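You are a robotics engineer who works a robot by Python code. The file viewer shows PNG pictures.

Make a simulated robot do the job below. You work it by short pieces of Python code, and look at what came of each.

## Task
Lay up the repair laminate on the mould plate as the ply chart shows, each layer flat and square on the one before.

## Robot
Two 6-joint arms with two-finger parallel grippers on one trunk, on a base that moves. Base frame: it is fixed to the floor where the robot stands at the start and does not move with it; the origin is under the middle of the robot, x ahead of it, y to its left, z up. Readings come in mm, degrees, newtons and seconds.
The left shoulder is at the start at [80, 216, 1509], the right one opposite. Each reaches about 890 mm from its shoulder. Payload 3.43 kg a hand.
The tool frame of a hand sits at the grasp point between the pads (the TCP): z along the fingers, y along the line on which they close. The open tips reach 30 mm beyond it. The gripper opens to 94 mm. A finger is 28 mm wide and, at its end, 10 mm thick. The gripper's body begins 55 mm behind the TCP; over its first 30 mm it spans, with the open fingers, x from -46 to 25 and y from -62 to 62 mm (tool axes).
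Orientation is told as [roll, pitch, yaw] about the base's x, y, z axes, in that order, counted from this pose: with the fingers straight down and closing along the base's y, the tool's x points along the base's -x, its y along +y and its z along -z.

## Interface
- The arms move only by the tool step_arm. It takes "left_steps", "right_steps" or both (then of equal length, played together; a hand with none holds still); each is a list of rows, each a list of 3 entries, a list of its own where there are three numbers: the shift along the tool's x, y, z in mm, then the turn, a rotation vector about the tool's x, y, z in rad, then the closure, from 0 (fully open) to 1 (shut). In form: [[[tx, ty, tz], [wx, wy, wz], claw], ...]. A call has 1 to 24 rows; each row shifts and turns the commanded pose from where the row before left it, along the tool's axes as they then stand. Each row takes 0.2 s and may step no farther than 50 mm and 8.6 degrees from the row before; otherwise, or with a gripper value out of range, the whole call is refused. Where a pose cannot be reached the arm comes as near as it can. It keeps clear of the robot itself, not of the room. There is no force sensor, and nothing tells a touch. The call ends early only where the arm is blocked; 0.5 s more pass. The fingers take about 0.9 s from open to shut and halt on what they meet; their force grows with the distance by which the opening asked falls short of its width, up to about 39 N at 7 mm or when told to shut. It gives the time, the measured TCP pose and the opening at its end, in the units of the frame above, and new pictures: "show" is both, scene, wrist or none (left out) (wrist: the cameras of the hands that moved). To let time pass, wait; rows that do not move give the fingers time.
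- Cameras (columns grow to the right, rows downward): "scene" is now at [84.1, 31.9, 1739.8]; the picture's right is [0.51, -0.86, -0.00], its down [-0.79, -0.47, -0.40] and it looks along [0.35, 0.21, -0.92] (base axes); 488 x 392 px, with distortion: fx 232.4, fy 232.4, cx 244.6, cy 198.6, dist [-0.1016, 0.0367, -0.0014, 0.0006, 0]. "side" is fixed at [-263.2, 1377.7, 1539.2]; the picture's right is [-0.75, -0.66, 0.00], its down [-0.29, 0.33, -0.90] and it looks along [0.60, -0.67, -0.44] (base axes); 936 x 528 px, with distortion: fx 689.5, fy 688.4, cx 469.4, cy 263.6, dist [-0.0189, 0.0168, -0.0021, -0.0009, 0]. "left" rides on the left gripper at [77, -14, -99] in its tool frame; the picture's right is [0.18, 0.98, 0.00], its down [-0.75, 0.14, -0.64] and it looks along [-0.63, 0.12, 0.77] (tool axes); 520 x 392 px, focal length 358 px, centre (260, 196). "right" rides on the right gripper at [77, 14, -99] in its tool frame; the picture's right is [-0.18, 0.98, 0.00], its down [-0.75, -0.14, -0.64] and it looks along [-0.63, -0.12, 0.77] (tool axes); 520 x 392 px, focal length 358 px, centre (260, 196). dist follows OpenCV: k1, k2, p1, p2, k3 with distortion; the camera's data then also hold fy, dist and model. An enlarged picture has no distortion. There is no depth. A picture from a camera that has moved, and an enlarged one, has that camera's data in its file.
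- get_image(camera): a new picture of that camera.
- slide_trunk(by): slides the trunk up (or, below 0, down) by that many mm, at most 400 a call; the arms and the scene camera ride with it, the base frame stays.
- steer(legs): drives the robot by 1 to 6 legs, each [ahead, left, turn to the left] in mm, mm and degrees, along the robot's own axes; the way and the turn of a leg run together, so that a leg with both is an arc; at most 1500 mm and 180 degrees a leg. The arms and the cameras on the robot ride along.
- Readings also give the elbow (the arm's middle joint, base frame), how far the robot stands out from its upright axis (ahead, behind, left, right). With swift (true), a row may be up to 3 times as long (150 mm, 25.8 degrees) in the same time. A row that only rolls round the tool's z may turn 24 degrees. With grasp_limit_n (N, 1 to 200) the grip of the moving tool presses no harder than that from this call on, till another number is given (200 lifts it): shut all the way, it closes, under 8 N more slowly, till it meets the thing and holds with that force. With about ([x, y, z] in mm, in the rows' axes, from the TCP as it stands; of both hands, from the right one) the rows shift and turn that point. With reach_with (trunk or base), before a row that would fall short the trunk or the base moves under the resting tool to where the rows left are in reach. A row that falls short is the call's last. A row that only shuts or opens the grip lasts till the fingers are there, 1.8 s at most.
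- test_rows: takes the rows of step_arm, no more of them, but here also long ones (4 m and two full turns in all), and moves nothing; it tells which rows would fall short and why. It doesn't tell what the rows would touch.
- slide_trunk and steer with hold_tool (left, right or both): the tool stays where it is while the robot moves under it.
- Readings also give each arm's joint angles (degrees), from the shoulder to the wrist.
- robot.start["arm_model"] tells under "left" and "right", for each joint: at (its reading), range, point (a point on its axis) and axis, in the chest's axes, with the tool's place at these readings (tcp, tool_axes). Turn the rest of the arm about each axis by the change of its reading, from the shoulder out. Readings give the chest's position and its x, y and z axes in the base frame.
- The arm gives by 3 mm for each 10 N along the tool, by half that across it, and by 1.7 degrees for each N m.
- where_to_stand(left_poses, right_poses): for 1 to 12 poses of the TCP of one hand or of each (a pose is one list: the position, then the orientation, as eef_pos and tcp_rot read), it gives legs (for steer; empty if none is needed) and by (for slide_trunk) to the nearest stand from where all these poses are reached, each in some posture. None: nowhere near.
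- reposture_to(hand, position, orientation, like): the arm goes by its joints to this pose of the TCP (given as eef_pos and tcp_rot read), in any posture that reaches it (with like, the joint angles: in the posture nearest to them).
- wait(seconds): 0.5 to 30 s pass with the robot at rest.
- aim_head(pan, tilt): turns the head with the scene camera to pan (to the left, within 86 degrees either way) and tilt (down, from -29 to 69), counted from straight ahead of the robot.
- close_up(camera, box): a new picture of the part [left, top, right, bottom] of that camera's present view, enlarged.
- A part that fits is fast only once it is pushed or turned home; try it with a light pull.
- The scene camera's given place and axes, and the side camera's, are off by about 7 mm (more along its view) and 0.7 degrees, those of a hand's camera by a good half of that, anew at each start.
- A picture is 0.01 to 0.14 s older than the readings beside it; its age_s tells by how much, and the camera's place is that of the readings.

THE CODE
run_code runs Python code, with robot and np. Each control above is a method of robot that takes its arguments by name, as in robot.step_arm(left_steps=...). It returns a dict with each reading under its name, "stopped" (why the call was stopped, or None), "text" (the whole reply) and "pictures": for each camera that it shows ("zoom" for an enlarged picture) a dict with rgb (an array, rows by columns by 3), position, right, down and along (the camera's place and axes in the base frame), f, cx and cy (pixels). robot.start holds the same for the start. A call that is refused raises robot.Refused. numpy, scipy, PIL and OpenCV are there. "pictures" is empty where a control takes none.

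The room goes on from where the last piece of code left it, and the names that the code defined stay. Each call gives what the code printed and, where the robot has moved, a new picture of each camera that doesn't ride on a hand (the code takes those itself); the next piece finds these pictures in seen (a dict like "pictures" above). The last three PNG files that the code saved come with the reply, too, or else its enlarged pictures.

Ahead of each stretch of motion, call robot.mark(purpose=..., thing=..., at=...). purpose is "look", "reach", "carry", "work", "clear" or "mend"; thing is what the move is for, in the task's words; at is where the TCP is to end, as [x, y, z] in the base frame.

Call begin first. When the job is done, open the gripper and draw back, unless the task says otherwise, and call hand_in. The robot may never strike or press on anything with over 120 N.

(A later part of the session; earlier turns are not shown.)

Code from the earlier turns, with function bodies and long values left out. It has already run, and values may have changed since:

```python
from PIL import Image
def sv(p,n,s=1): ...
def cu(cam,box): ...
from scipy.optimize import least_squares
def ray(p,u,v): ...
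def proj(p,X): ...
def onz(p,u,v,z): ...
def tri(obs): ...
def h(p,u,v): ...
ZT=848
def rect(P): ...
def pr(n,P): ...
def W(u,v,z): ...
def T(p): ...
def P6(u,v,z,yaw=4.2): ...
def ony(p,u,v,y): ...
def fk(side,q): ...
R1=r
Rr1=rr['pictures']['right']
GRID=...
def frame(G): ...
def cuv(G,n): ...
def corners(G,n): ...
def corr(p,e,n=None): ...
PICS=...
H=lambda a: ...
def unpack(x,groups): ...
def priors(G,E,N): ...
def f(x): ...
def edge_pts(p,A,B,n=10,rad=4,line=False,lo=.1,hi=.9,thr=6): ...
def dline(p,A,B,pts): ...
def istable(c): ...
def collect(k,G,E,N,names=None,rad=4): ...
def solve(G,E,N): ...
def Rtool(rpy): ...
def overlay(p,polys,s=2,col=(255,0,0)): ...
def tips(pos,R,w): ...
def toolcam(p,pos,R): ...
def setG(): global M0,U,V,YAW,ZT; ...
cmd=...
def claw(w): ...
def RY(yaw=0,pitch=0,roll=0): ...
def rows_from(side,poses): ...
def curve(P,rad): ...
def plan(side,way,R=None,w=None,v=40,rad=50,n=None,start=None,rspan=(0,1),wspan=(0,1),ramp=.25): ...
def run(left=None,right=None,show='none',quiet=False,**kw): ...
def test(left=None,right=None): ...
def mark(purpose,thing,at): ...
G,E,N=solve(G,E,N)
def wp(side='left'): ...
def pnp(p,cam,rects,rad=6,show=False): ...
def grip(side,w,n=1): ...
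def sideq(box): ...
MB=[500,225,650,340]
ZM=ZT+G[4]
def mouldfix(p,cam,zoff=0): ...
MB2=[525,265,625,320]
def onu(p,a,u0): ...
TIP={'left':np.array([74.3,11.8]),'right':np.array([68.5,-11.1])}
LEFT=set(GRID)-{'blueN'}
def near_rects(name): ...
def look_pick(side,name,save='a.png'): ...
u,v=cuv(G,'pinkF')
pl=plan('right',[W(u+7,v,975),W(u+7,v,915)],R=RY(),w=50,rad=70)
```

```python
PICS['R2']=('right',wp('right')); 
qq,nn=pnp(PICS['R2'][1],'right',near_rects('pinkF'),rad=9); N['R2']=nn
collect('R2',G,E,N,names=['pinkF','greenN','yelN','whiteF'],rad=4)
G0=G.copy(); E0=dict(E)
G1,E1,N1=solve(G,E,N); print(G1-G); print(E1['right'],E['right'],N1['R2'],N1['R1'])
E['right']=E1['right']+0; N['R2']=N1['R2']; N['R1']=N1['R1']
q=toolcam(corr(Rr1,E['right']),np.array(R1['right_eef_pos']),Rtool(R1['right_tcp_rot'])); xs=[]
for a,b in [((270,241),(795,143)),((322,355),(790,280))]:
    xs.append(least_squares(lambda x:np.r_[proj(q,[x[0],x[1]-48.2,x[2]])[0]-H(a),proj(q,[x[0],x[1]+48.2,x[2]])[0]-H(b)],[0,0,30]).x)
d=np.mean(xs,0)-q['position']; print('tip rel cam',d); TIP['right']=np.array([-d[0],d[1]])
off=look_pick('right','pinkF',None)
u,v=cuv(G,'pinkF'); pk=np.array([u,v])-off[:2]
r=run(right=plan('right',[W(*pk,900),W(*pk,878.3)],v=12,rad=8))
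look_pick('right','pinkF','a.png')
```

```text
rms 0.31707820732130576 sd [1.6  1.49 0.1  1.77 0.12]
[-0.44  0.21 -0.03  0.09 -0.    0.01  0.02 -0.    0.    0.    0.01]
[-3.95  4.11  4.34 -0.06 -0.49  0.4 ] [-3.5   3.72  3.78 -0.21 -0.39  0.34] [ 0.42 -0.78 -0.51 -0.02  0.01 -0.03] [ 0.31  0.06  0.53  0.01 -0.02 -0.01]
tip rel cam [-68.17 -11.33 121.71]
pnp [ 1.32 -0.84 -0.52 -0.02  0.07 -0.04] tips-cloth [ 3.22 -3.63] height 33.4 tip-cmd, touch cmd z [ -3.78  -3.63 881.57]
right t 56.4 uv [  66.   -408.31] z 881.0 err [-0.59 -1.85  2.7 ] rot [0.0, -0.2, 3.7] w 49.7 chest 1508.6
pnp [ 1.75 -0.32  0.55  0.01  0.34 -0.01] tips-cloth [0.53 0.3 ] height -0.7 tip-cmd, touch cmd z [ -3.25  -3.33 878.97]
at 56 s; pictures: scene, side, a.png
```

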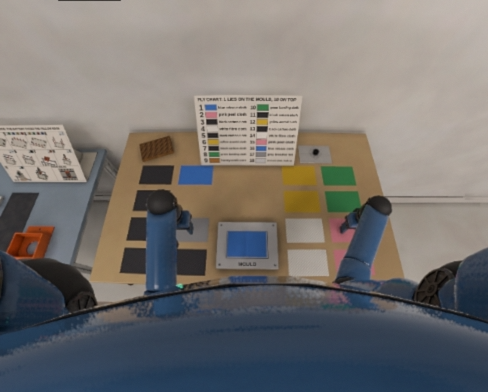

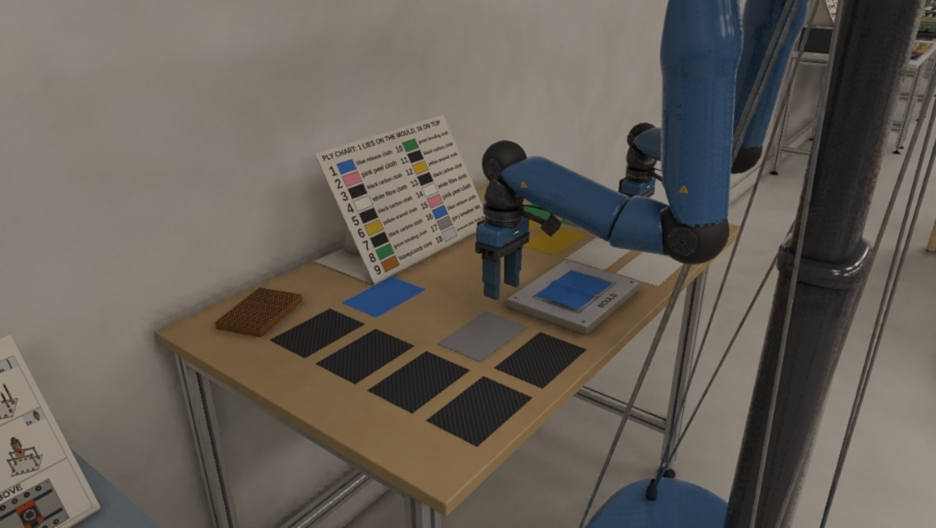

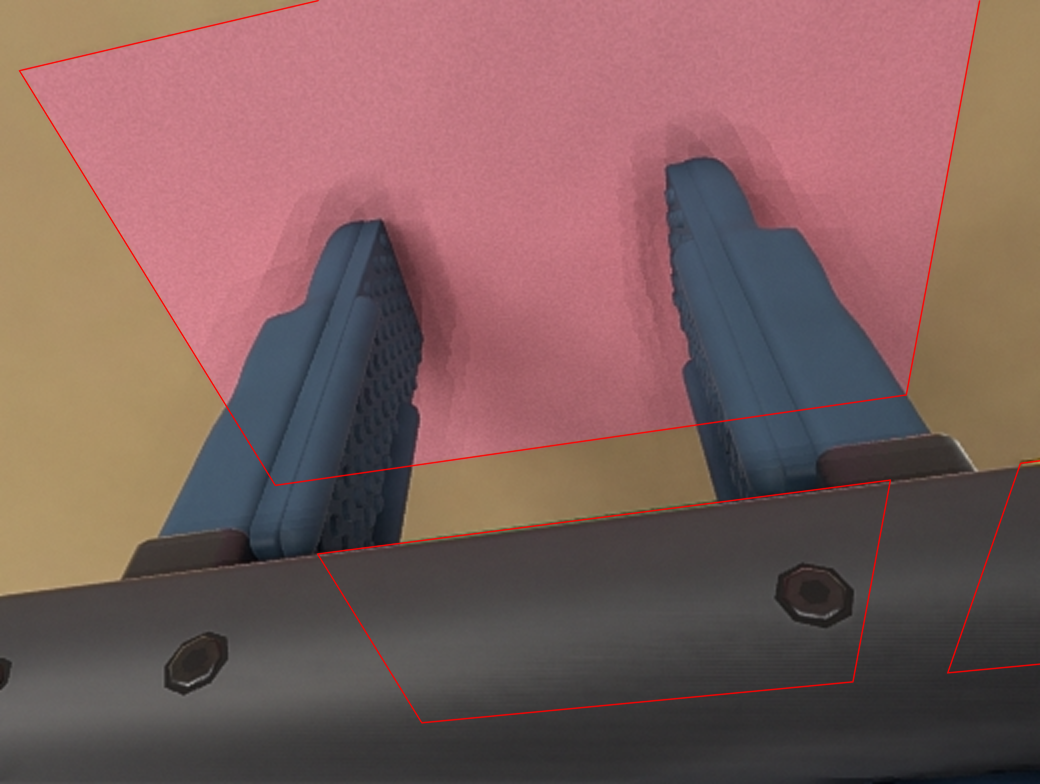

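```python
qpk,_=pnp(wp('right'),'right',near_rects('pinkF'),rad=5)
r=run(right=grip('right',0))
p=wp('right'); sv(p,'a.png',2)
```

```text
right t 61.5 uv [  66.26 -408.83] z 881.0 err [-0.29 -2.35  2.7 ] rot [-0.1, -0.3, 3.7] w 2.2 chest 1508.4
at 62 s; pictures: scene, side, a.png
```

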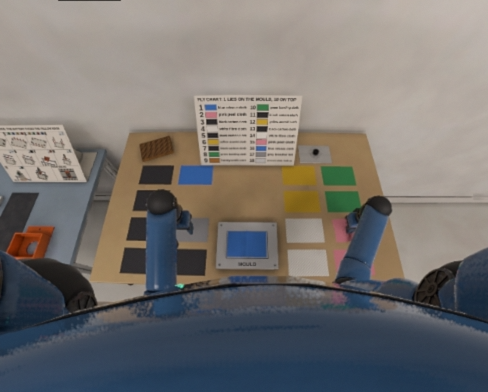

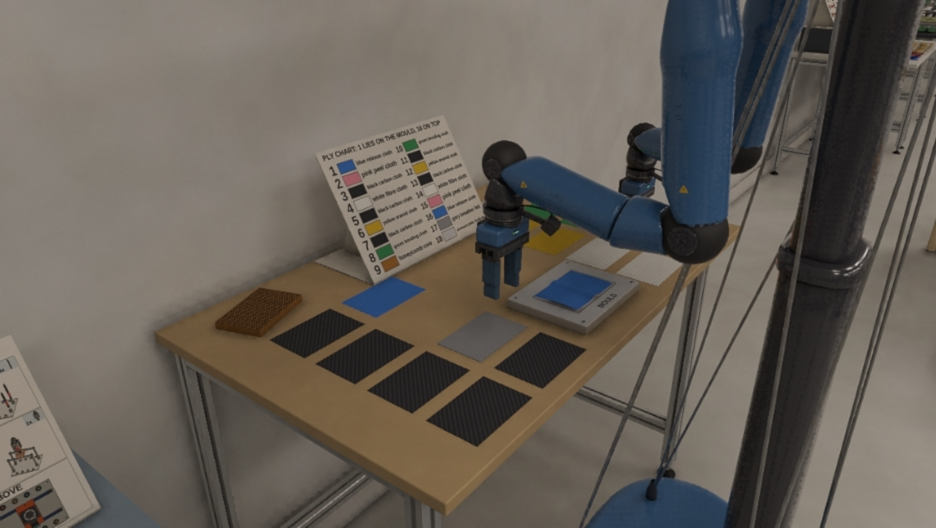

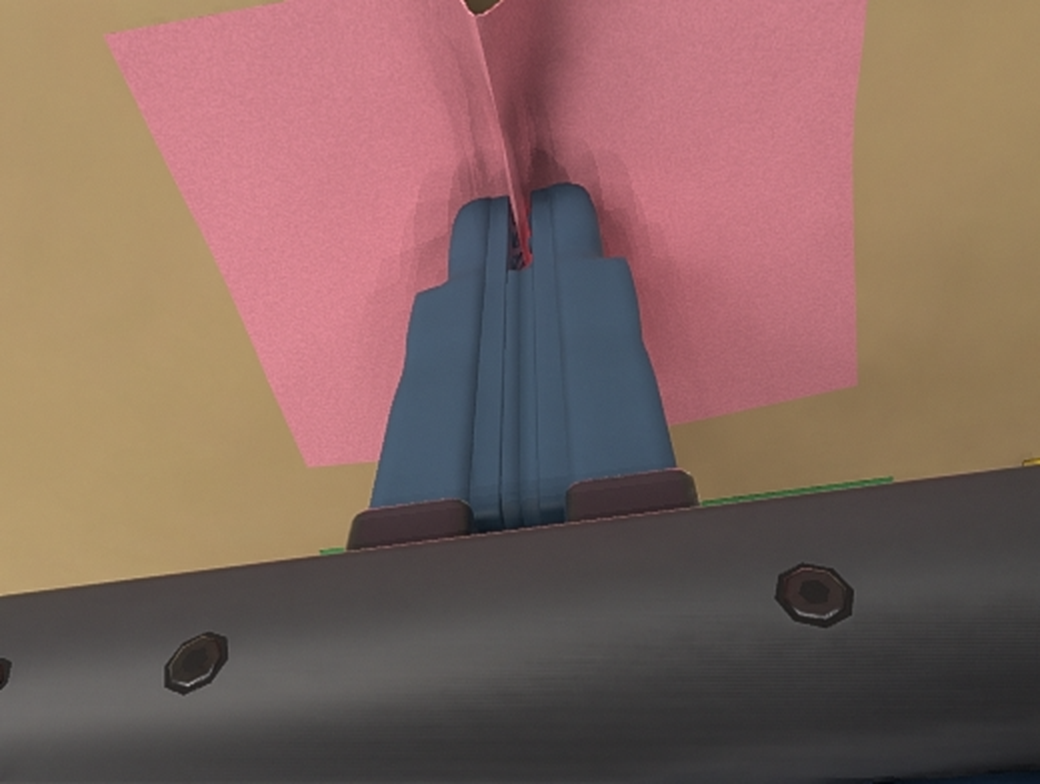

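```python
for nm,a in [('NR',(105,36)),('FR',(308,467)),('FL',(857,386)),('L',(865,0)),('Lmid',(852,180))]: print(nm,T(onz(qpk,*H(a),ZT+.5))-cuv(G,'pinkF'))
LEFT.discard('pinkF')
o=pk-cuv(G,'pinkF'); print(o)
mark('carry','pink peel cloth',W(*o,899))
pl=plan('right',[W(*pk,975),W(*o,975),W(*o,955)],v=36,rad=50)
r=run(right=pl)
sv(wp('right'),'a.png',2); sv(cu('side',MB),'b.png')
```

```text
NR [-51.85 -58.48]
FR [ 45.6 -64.4]
FL [45.33 64.12]
L [-33.49  57.98]
Lmid [-4.13 58.68]
[3.78 3.63]
right t 65.6 uv [1.39 3.13] z 954.1 err [-2.35 -0.67 -0.9 ] rot [0.0, -0.2, 3.7] w 2.2 chest 1508.3
at 66 s; pictures: scene, side, a.png, b.png
```

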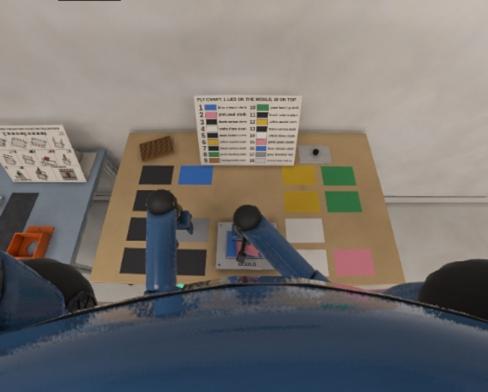

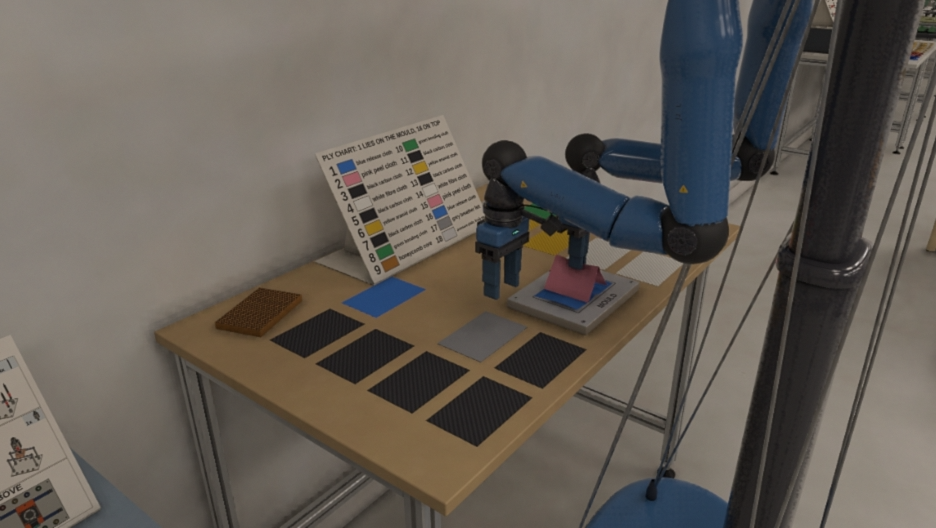

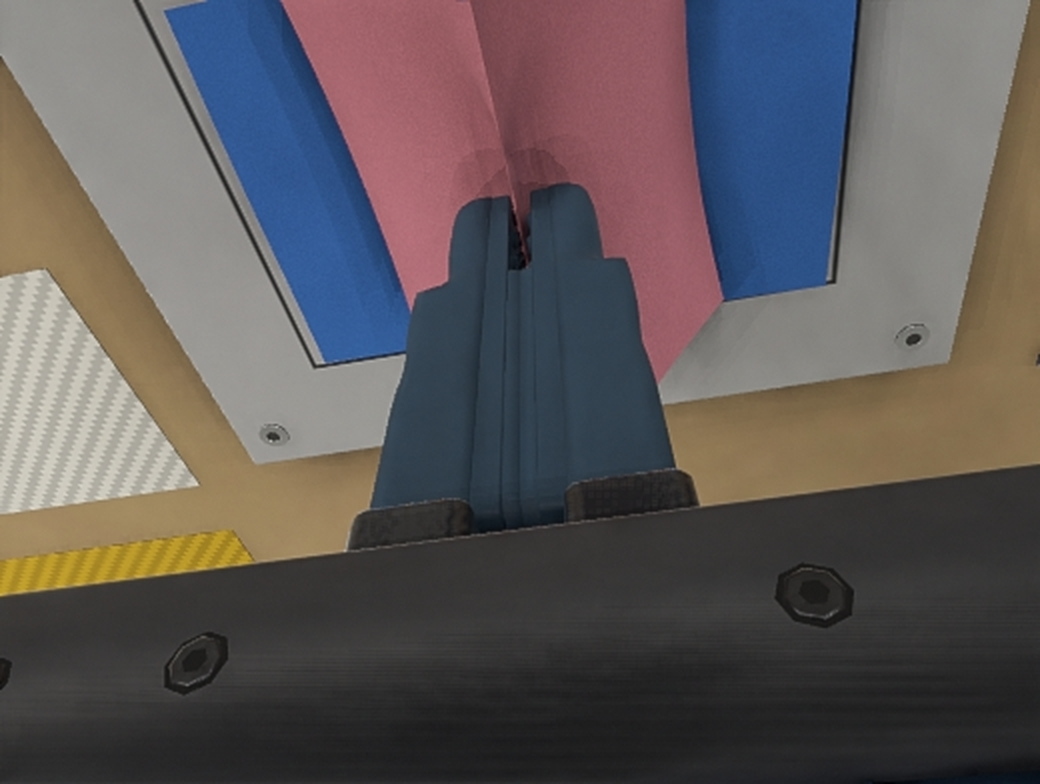

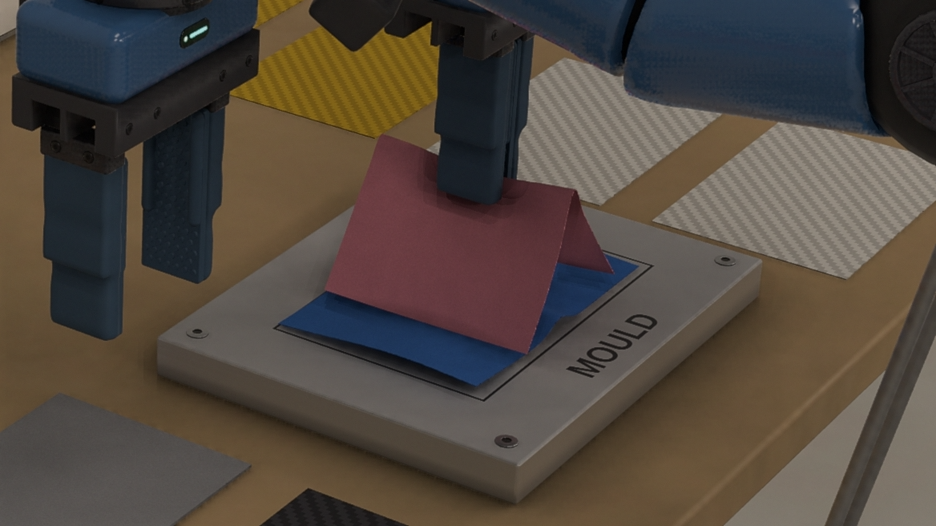

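```python
qs=sideq(MB); qh,n=mouldfix(wp('right'),'right'); print(n,'tips',T(qh['position'])+TIP['right'],qh['position'][2]-ZM-123.4)
X,e=tri([(qs,325,291),(qh,*H((723,299)))]); print(T(X),X[2]-ZM,e)
o2=o+np.array([3,0.5])
r=run(right=plan('right',[W(*o2,950),W(*o2,920)],v=10,rad=4))
sv(wp('right'),'a.png',2); sv(cu('side',MB2),'b.png')
```

```text
[-0.01  0.19 -1.25  0.    0.04  0.16] tips [-2.59  1.91] 52.00744122297485
[45.95 45.88] 6.955065380222322 [0.2 0.2]
right t 66.9 uv [4.19 3.03] z 919.5 err [-2.51 -1.28 -0.5 ] rot [0.0, -0.2, 3.7] w 2.2 chest 1508.3
at 67 s; pictures: scene, side, a.png, b.png
```

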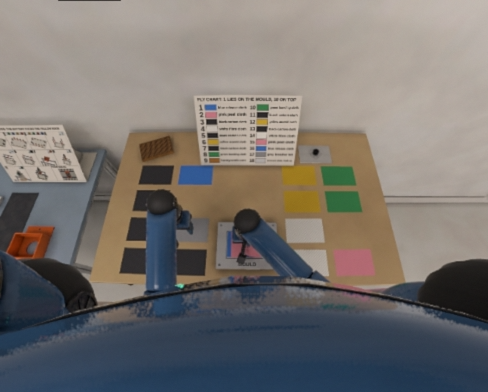

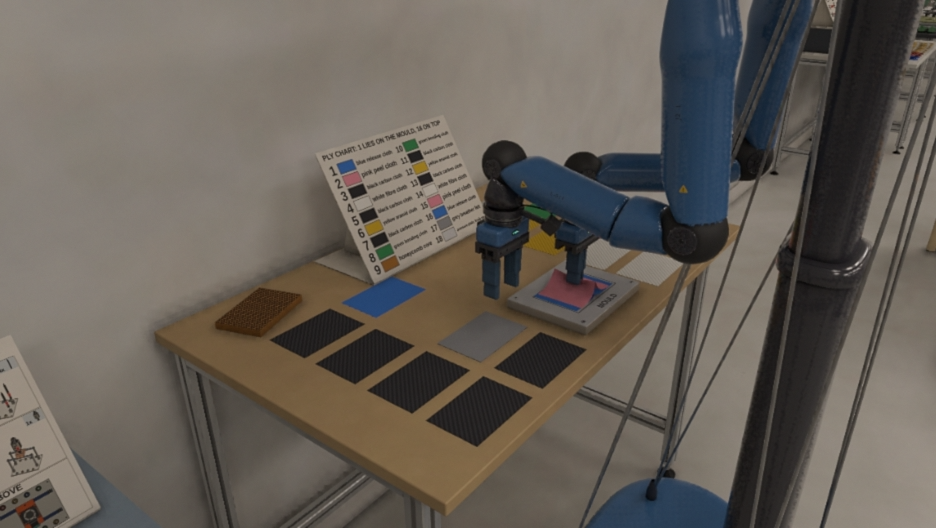

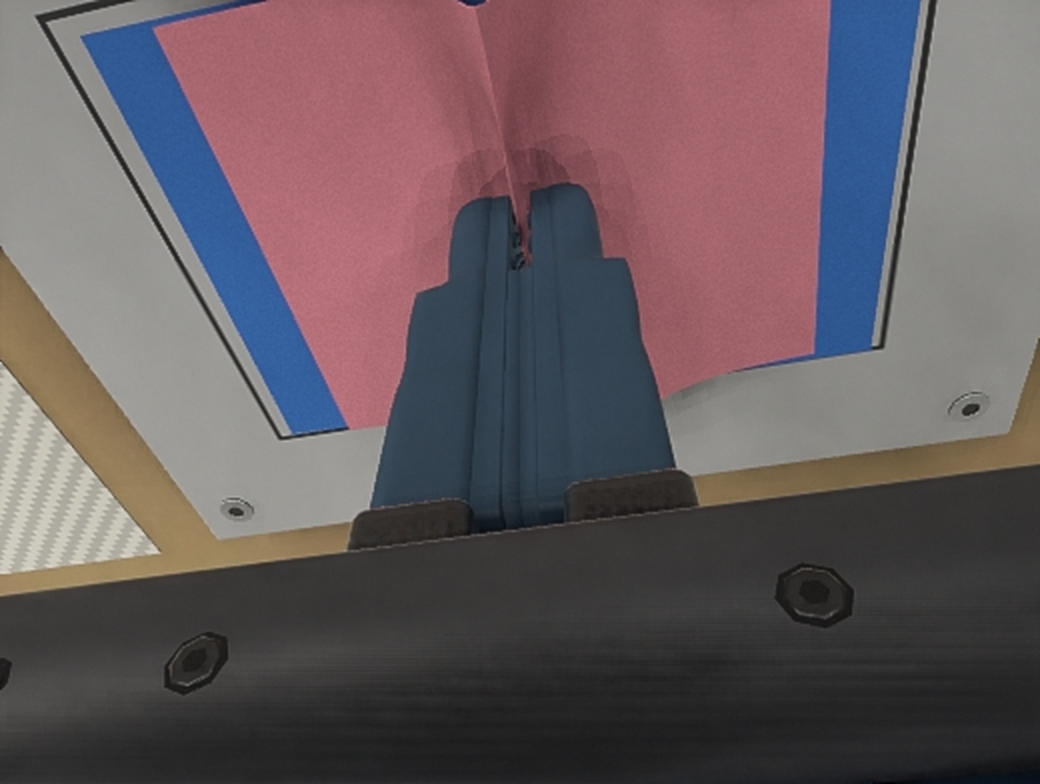

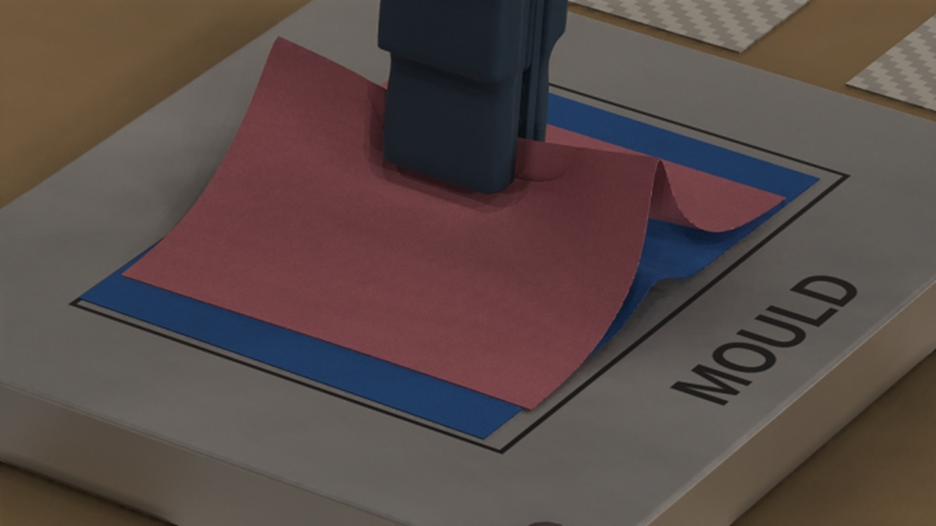

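```python
r=run(right=plan('right',[W(*o2,900.6)],v=8))
sv(cu('side',MB2),'a.png')
mark('work','pink peel cloth',W(*o2,900.6))
r=run(right=grip('right',36))
sv(wp('right'),'b.png',2); sv(cu('side',MB2),'c.png')
```

```text
right t 68.1 uv [5.06 4.07] z 901.7 err [-1.71 -0.18  1.1 ] rot [0.0, -0.3, 3.8] w 2.2 chest 1508.1
right t 69.1 uv [7.51 3.19] z 901.2 err [ 0.79 -0.88  0.6 ] rot [0.0, 0.1, 3.7] w 35.9 chest 1507.9
at 69 s; pictures: scene, side, a.png, b.png, c.png
```

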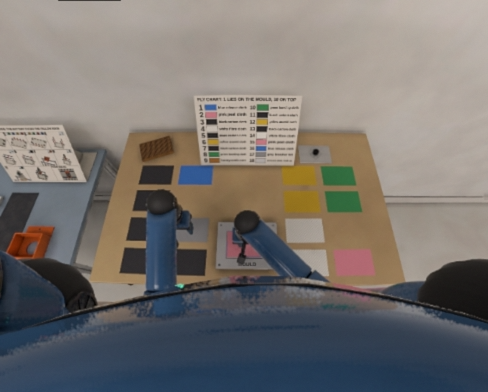

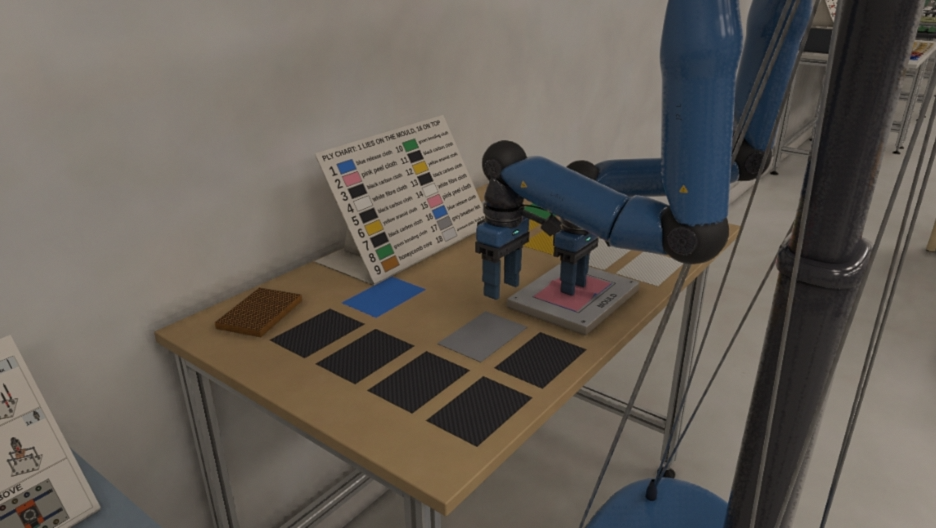

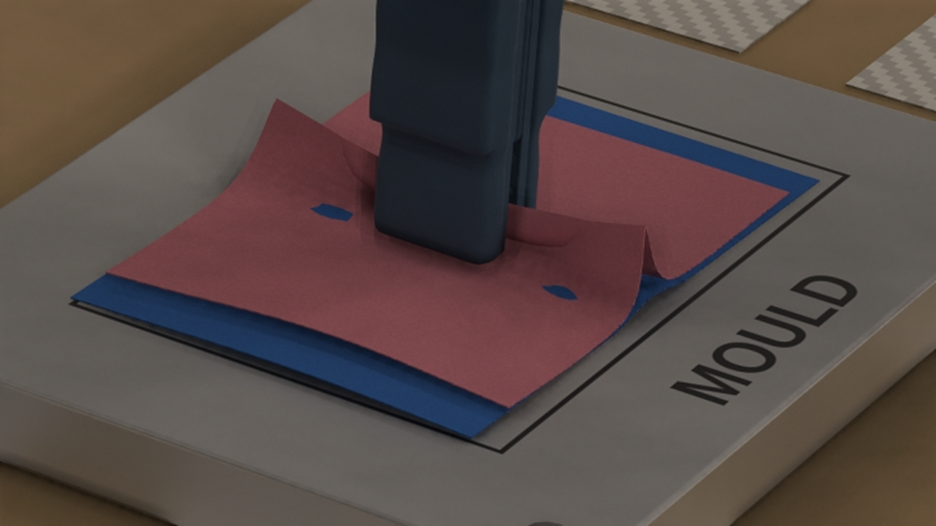

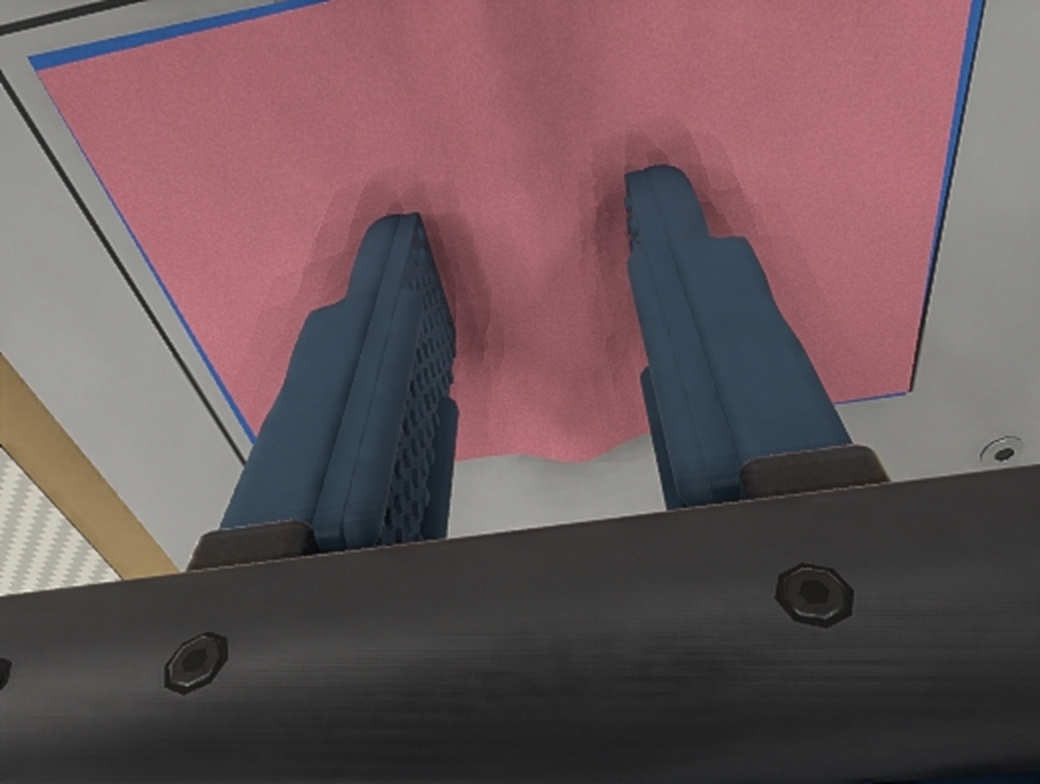

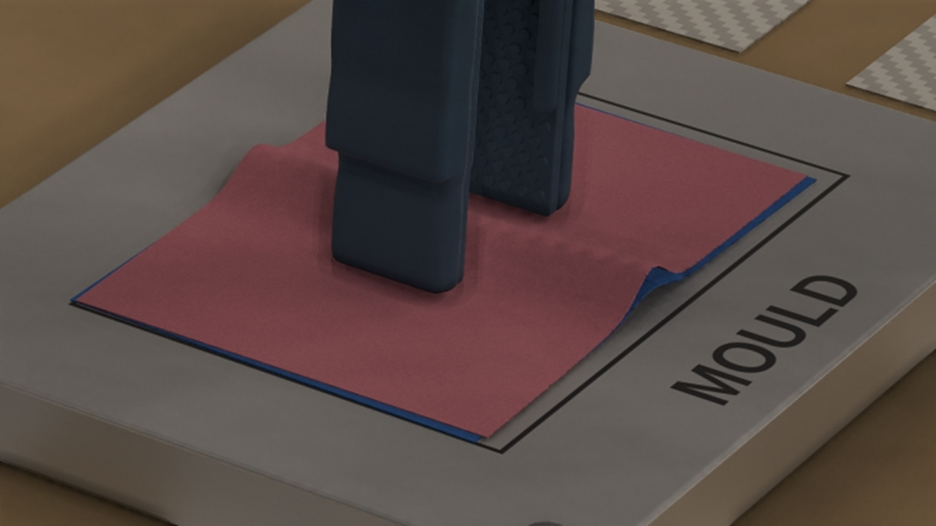

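```python
mark('clear','pink peel cloth',W(*o2,945))
r=run(right=plan('right',[W(*o2,945)],v=16))
sv(wp('right'),'b.png',2); sv(cu('side',MB2),'c.png')
```

```text
right t 70.3 uv [6.18 4.29] z 943.9 err [-0.61  0.12 -1.1 ] rot [0.0, 0.2, 3.7] w 36.1 chest 1508.9
at 70 s; pictures: scene, side, b.png, c.png
```

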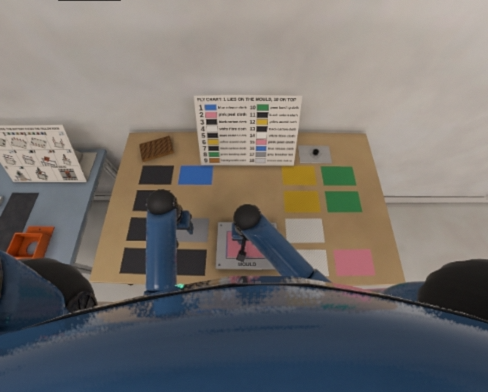

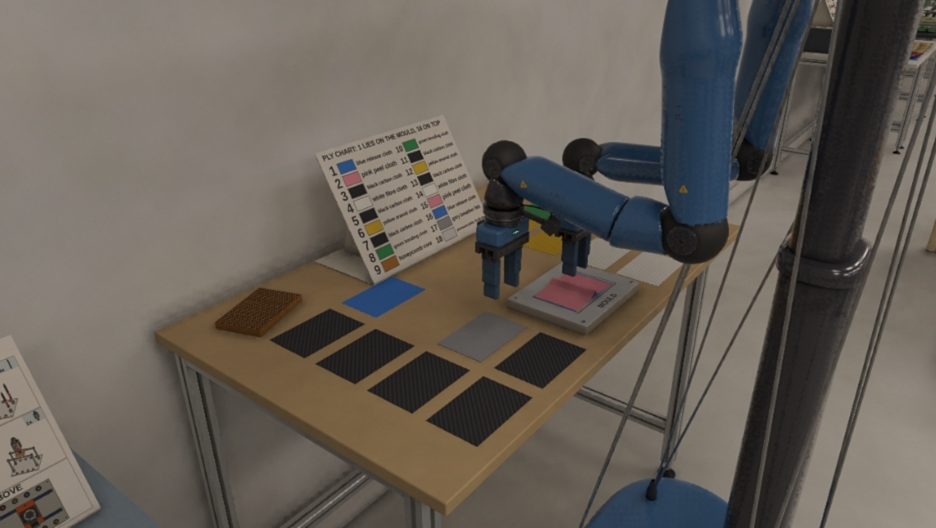

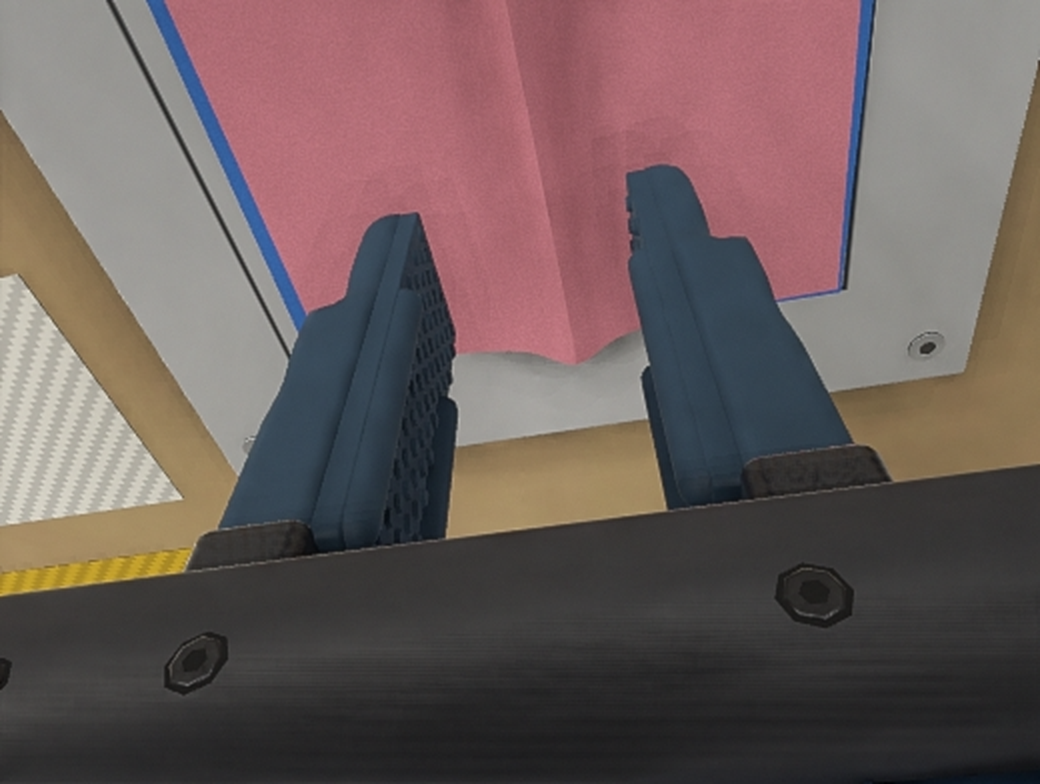

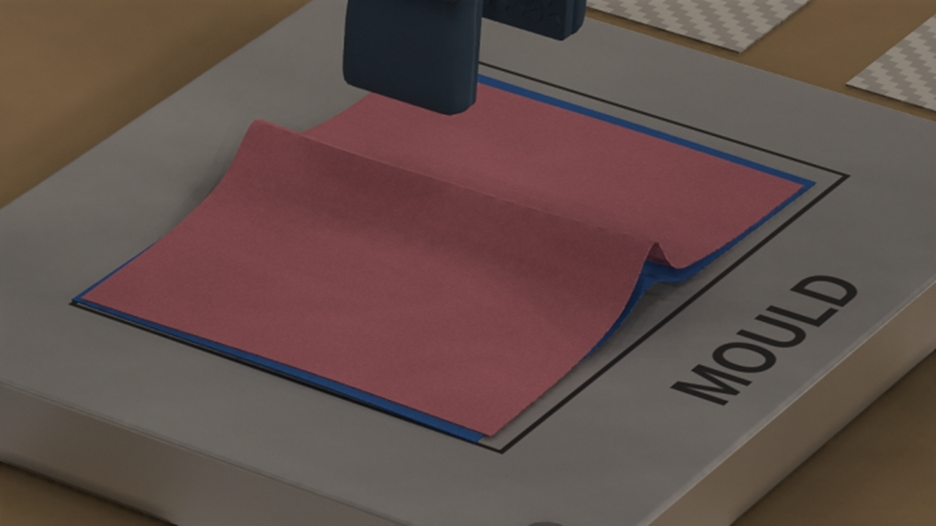

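```python
qs=sideq(MB2); qh,n=mouldfix(wp('right'),'right'); print(n,'tips',T(qh['position'])+TIP['right'],qh['position'][2]-ZM-123.4)
X,e=tri([(qs,257,121),(qh,*H((574,364)))]); print(T(X),X[2]-ZM,e)
print('near',onu(qs,(655,243),-46))
rv=T(X)[1]
mark('work','pink peel cloth',W(3,rv,900.6))
ip=np.array([3.,rv+3.5])
pl=plan('right',[W(*ip,926)],R=RY(90),w=56,n=13,ramp=.12,wspan=(0,.5))
pl+=plan('right',[W(*ip,900.6)],v=8,start=pl[-1])
print(test(right=pl))
r=run(right=pl)
sv(wp('right'),'a.png',2); sv(cu('side',MB2),'b.png')
```

```text
[ 0.05 -1.63  0.19 -0.01  0.02  0.26] tips [2.95 1.4 ] 42.40228582916981
[51.84  3.56] 14.174415275387332 [0.08 0.08]
near [-46.     1.19  14.06]
every row is in reach
right t 74.3 uv [3.17 5.61] z 900.8 err [ 0.27 -1.43  0.2 ] rot [0.2, -0.1, 94.0] w 55.5 chest 1507.7
at 74 s; pictures: scene, side, a.png, b.png
```

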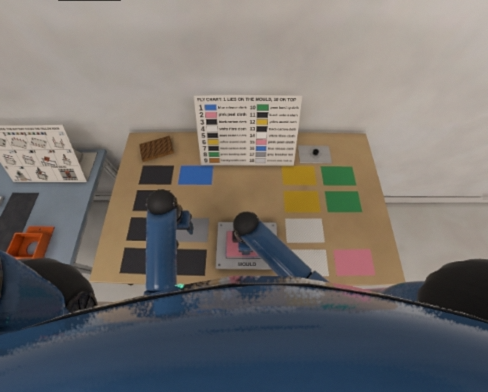

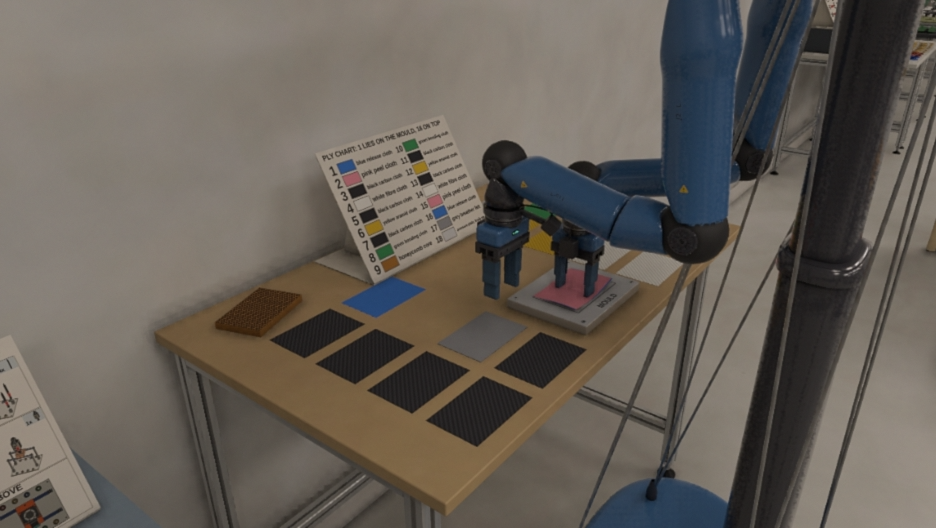

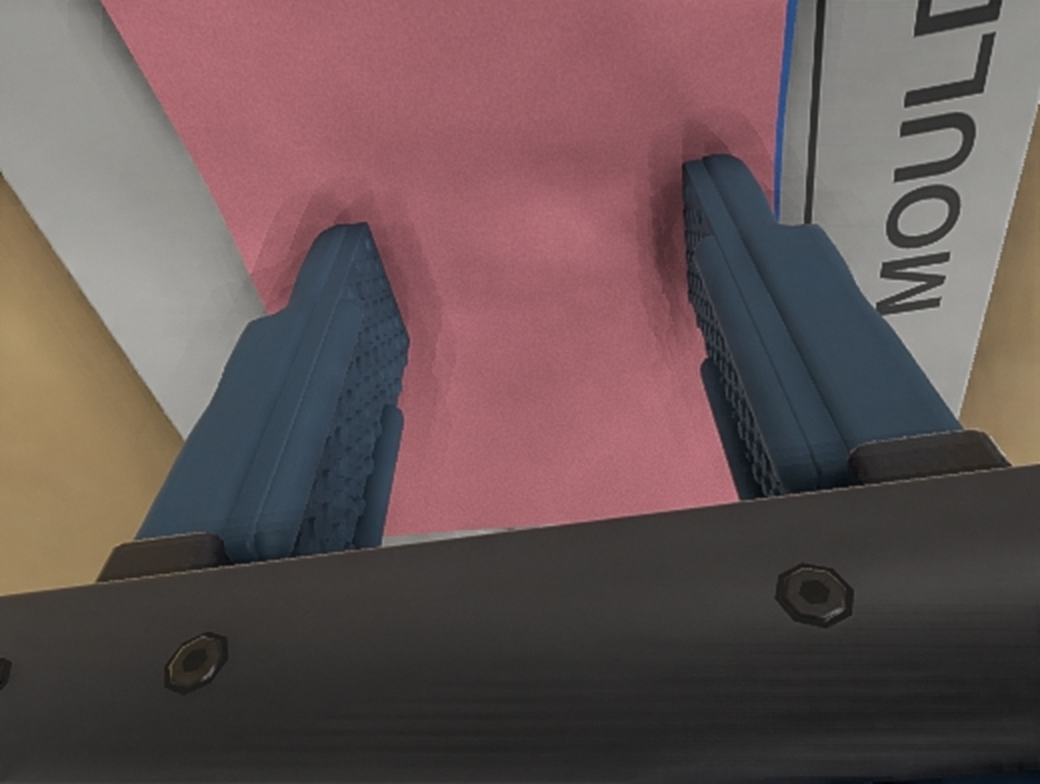

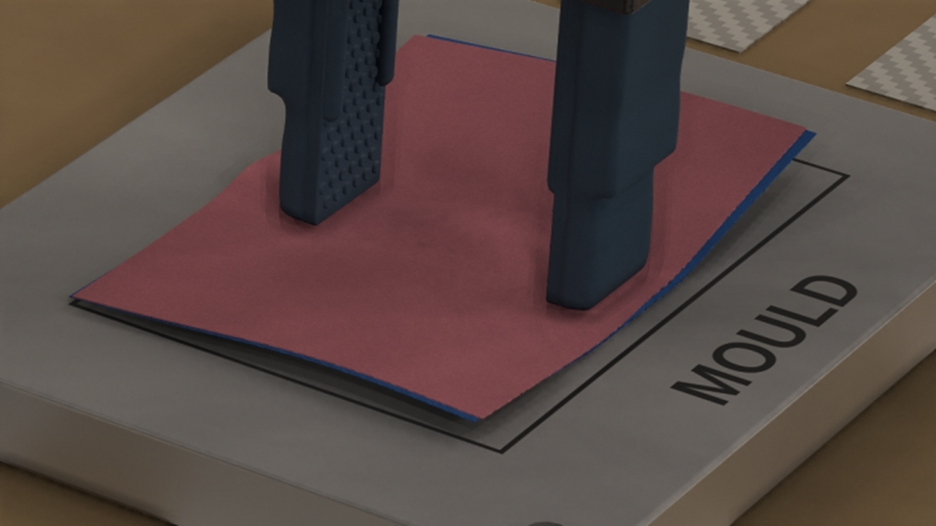

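```python
OFF={'left':np.array([4.1,2.8]),'right':np.array([3.4,3.4])}
def over(side,name): return np.array(cuv(G,name))+OFF[side]
def leave(side,nxt,z=925,top=960):
    p=cmd[side][0]; u,v=T(p); a=over(side,nxt)
    pl=plan(side,[W(u,v,p[2]+22)],n=2,ramp=.01)
    pl+=plan(side,[W(u,v,top),W(*a,top),W(*a,z)],R=RY(0),w=50,start=pl[-1],rad=45,ramp=.15,wspan=(0,.5),rspan=(0,.95))
    return pl
mark('clear','pink peel cloth',W(*over('right','whiteF'),925))
pr_=leave('right','whiteF')
a=over('left','k3'); pl=plan('left',[W(*a,960),W(*a,915)],R=RY(0),w=50,n=len(pr_),rad=50)
r=run(left=pl,right=pr_)
offL=look_pick('left','k3','a.png')
sv(cu('side',MB2),'b.png'); SB=[212,215,284,275]; sv(cu('scene',SB),'c.png',2)
```

```text
left t 78.1 uv [ 67.55 410.95] z 915.9 err [ 0.66 -1.93  0.9 ] rot [0.0, -0.1, 3.9] w 50.0 chest 1507.6
right t 78.1 uv [  63.89 -228.3 ] z 924.9 err [-2.32 -1.78 -0.1 ] rot [-0.1, 0.1, 4.0] w 49.5 chest 1507.6
pnp [ 0.21 -0.97  0.03  0.33  0.15  0.01] tips-cloth [ 0.42 -1.43] height 34.1 tip-cmd, touch cmd z [ -3.68  -4.23 880.91]
at 78 s; pictures: scene, side, a.png, b.png, c.png
```

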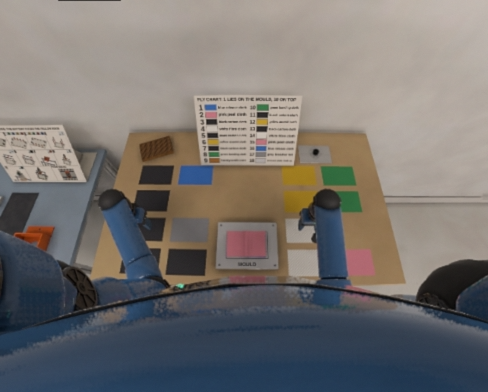

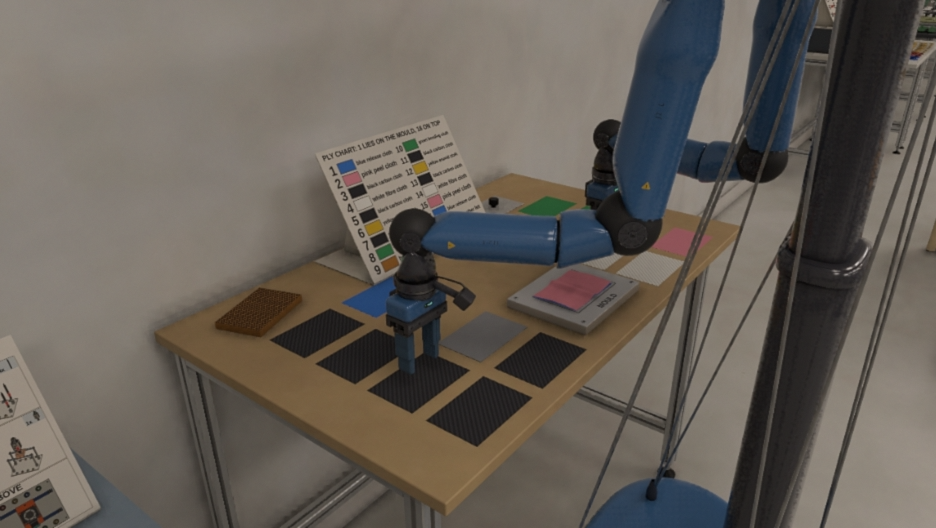

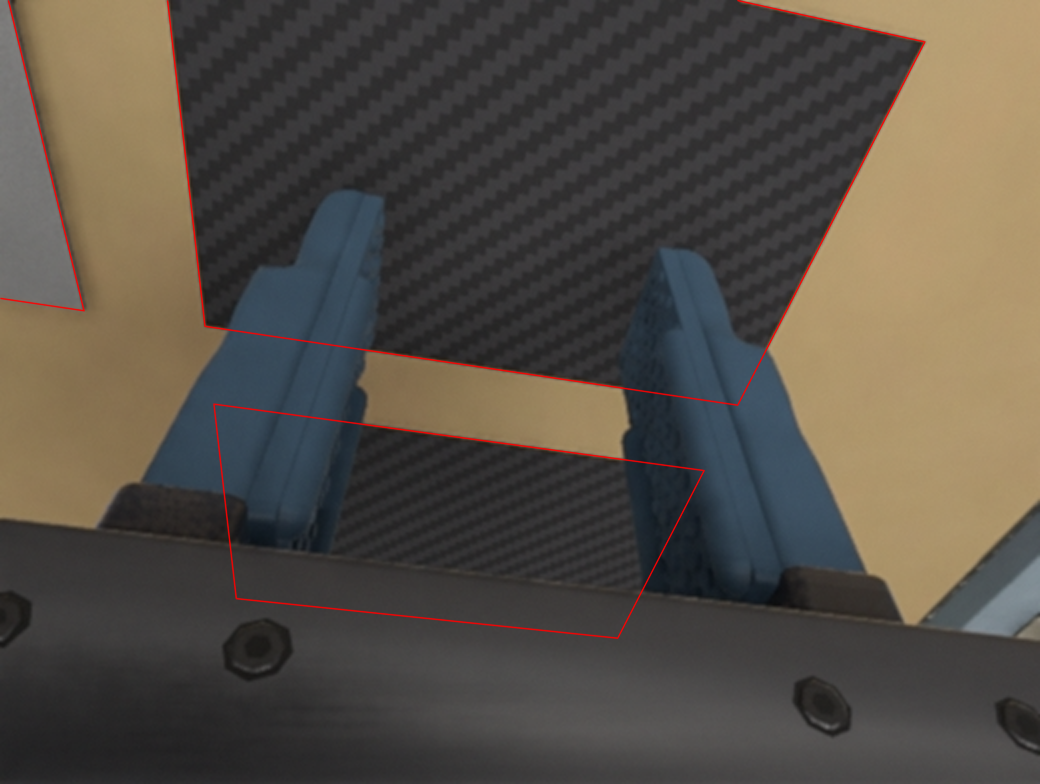

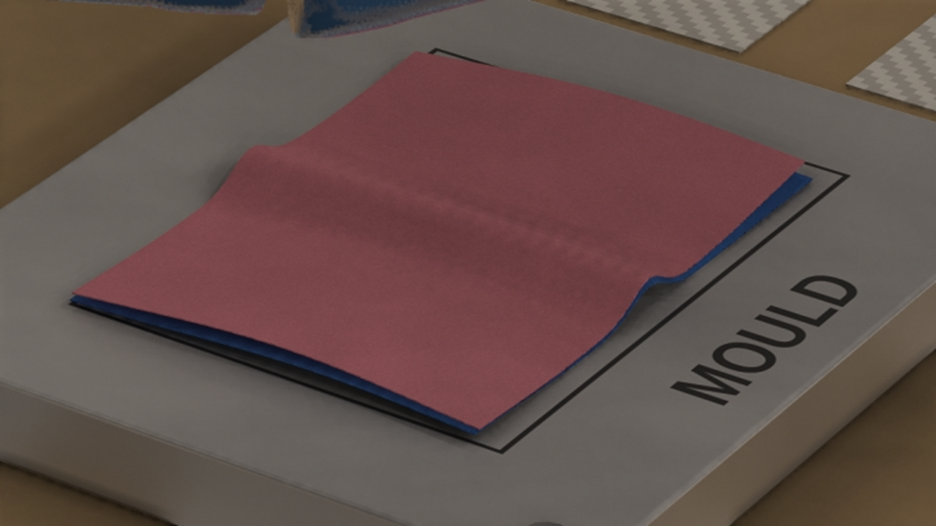

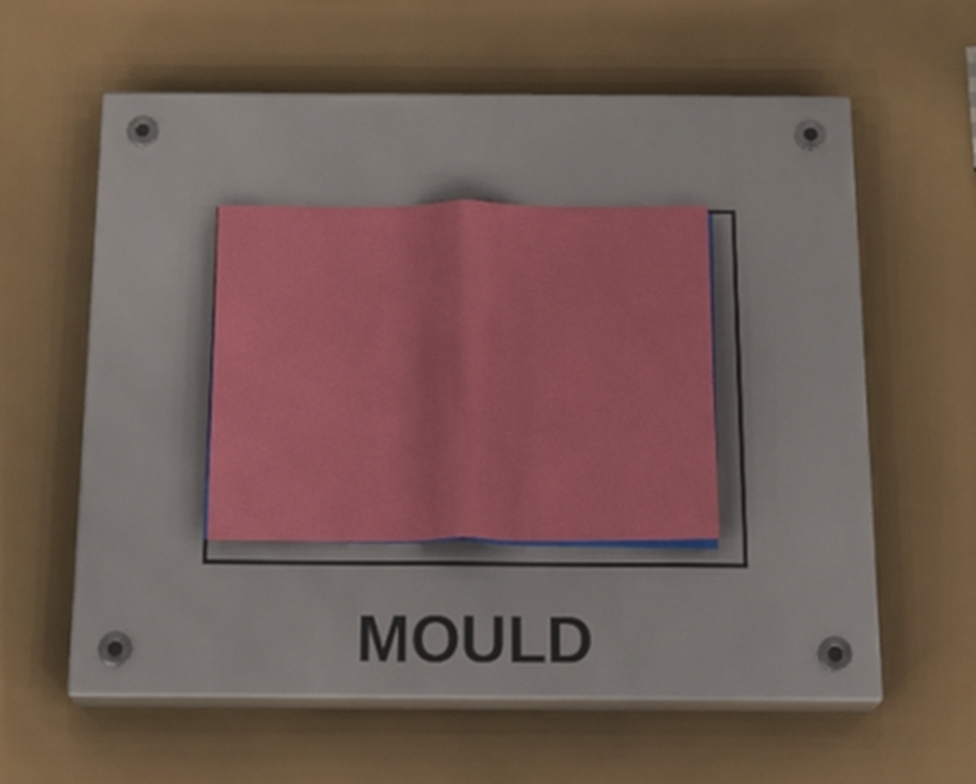

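```python
THING={'k':'black carbon cloth','b':'blue release cloth','p':'pink peel cloth','w':'white fibre cloth','y':'yellow aramid cloth'}
def thing(n): return 'green bonding cloth' if n.startswith('green') else 'grey breather felt' if n=='grey' else THING[n[0]]
ST={}
def pick(side,name,off,press=2.3,save='a.png'):
    c=np.array(cuv(G,name)); pk=c-off[:2]+np.array([1.,0]); zt=off[2]-press-.3
    mark('reach',thing(name),W(*pk,zt))
    r=run(**{side:plan(side,[W(*pk,zt+18),W(*pk,zt)],v=12,rad=8)})
    q,_=pnp(wp(side),side,near_rects(name),rad=5)
    tip=T(q['position'])+TIP[side]-c
    print('tips on cloth',tip,'h',q['position'][2]-ZT-123.4)
    r=run(**{side:grip(side,0)})
    p=wp(side); 
    if save: sv(p,save,2)
    LEFT.discard(name); ST.update(side=side,name=name,tip=tip,q=q,c=c,o=pk-c,w=r[side+'_gripper_width'])
    return r
def carry(tgt,ztop,zh,v=36):
    side=ST['side']; o=ST['o']+np.array(tgt); p=cmd[side][0]
    mark('carry',thing(ST['name']),W(*o,zh-54))
    r=run(**{side:plan(side,[W(*T(p),ztop),W(*o,ztop),W(*o,zh)],v=v,rad=50)})
    q,n=mouldfix(wp(side),side); tip=T(q['position'])+TIP[side]; hgt=q['position'][2]-ZM-123.4
    ST.update(d=np.array(tgt)+ST['tip']-tip,z0=zh-hgt,qh=q)
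    print('fix',n,'correction',ST['d'],'bare touch cmd',ST['z0'])
    return r
TG=(2,2.5)
r=pick('left','k3',offL)
if ST['w']>1:
    r=carry(TG,975,958)
    sv(wp('left'),'b.png',2); sv(cu('side',MB),'c.png')
```

```text
left t 79.4 uv [ 67.87 412.54] z 882.0 err [ 0.39 -1.8   3.69] rot [0.1, -0.2, 3.9] w 50.0 chest 1508.5
tips on cloth [1.63 1.  ] h -0.5803892574120084
left t 84.6 uv [ 68.39 412.8 ] z 882.3 err [ 0.89 -1.5   3.99] rot [0.5, 0.0, 4.0] w 3.8 chest 1508.4
left t 88.7 uv [5.97 5.51] z 957.2 err [-0.62 -1.27 -0.8 ] rot [0.2, 0.1, 3.9] w 2.8 chest 1508.7
fix [-0.01  0.17 -0.03  0.    0.01  0.03] correction [-0.37 -0.44] bare touch cmd 901.5968884244421
at 89 s; pictures: scene, side, a.png, b.png, c.png
```

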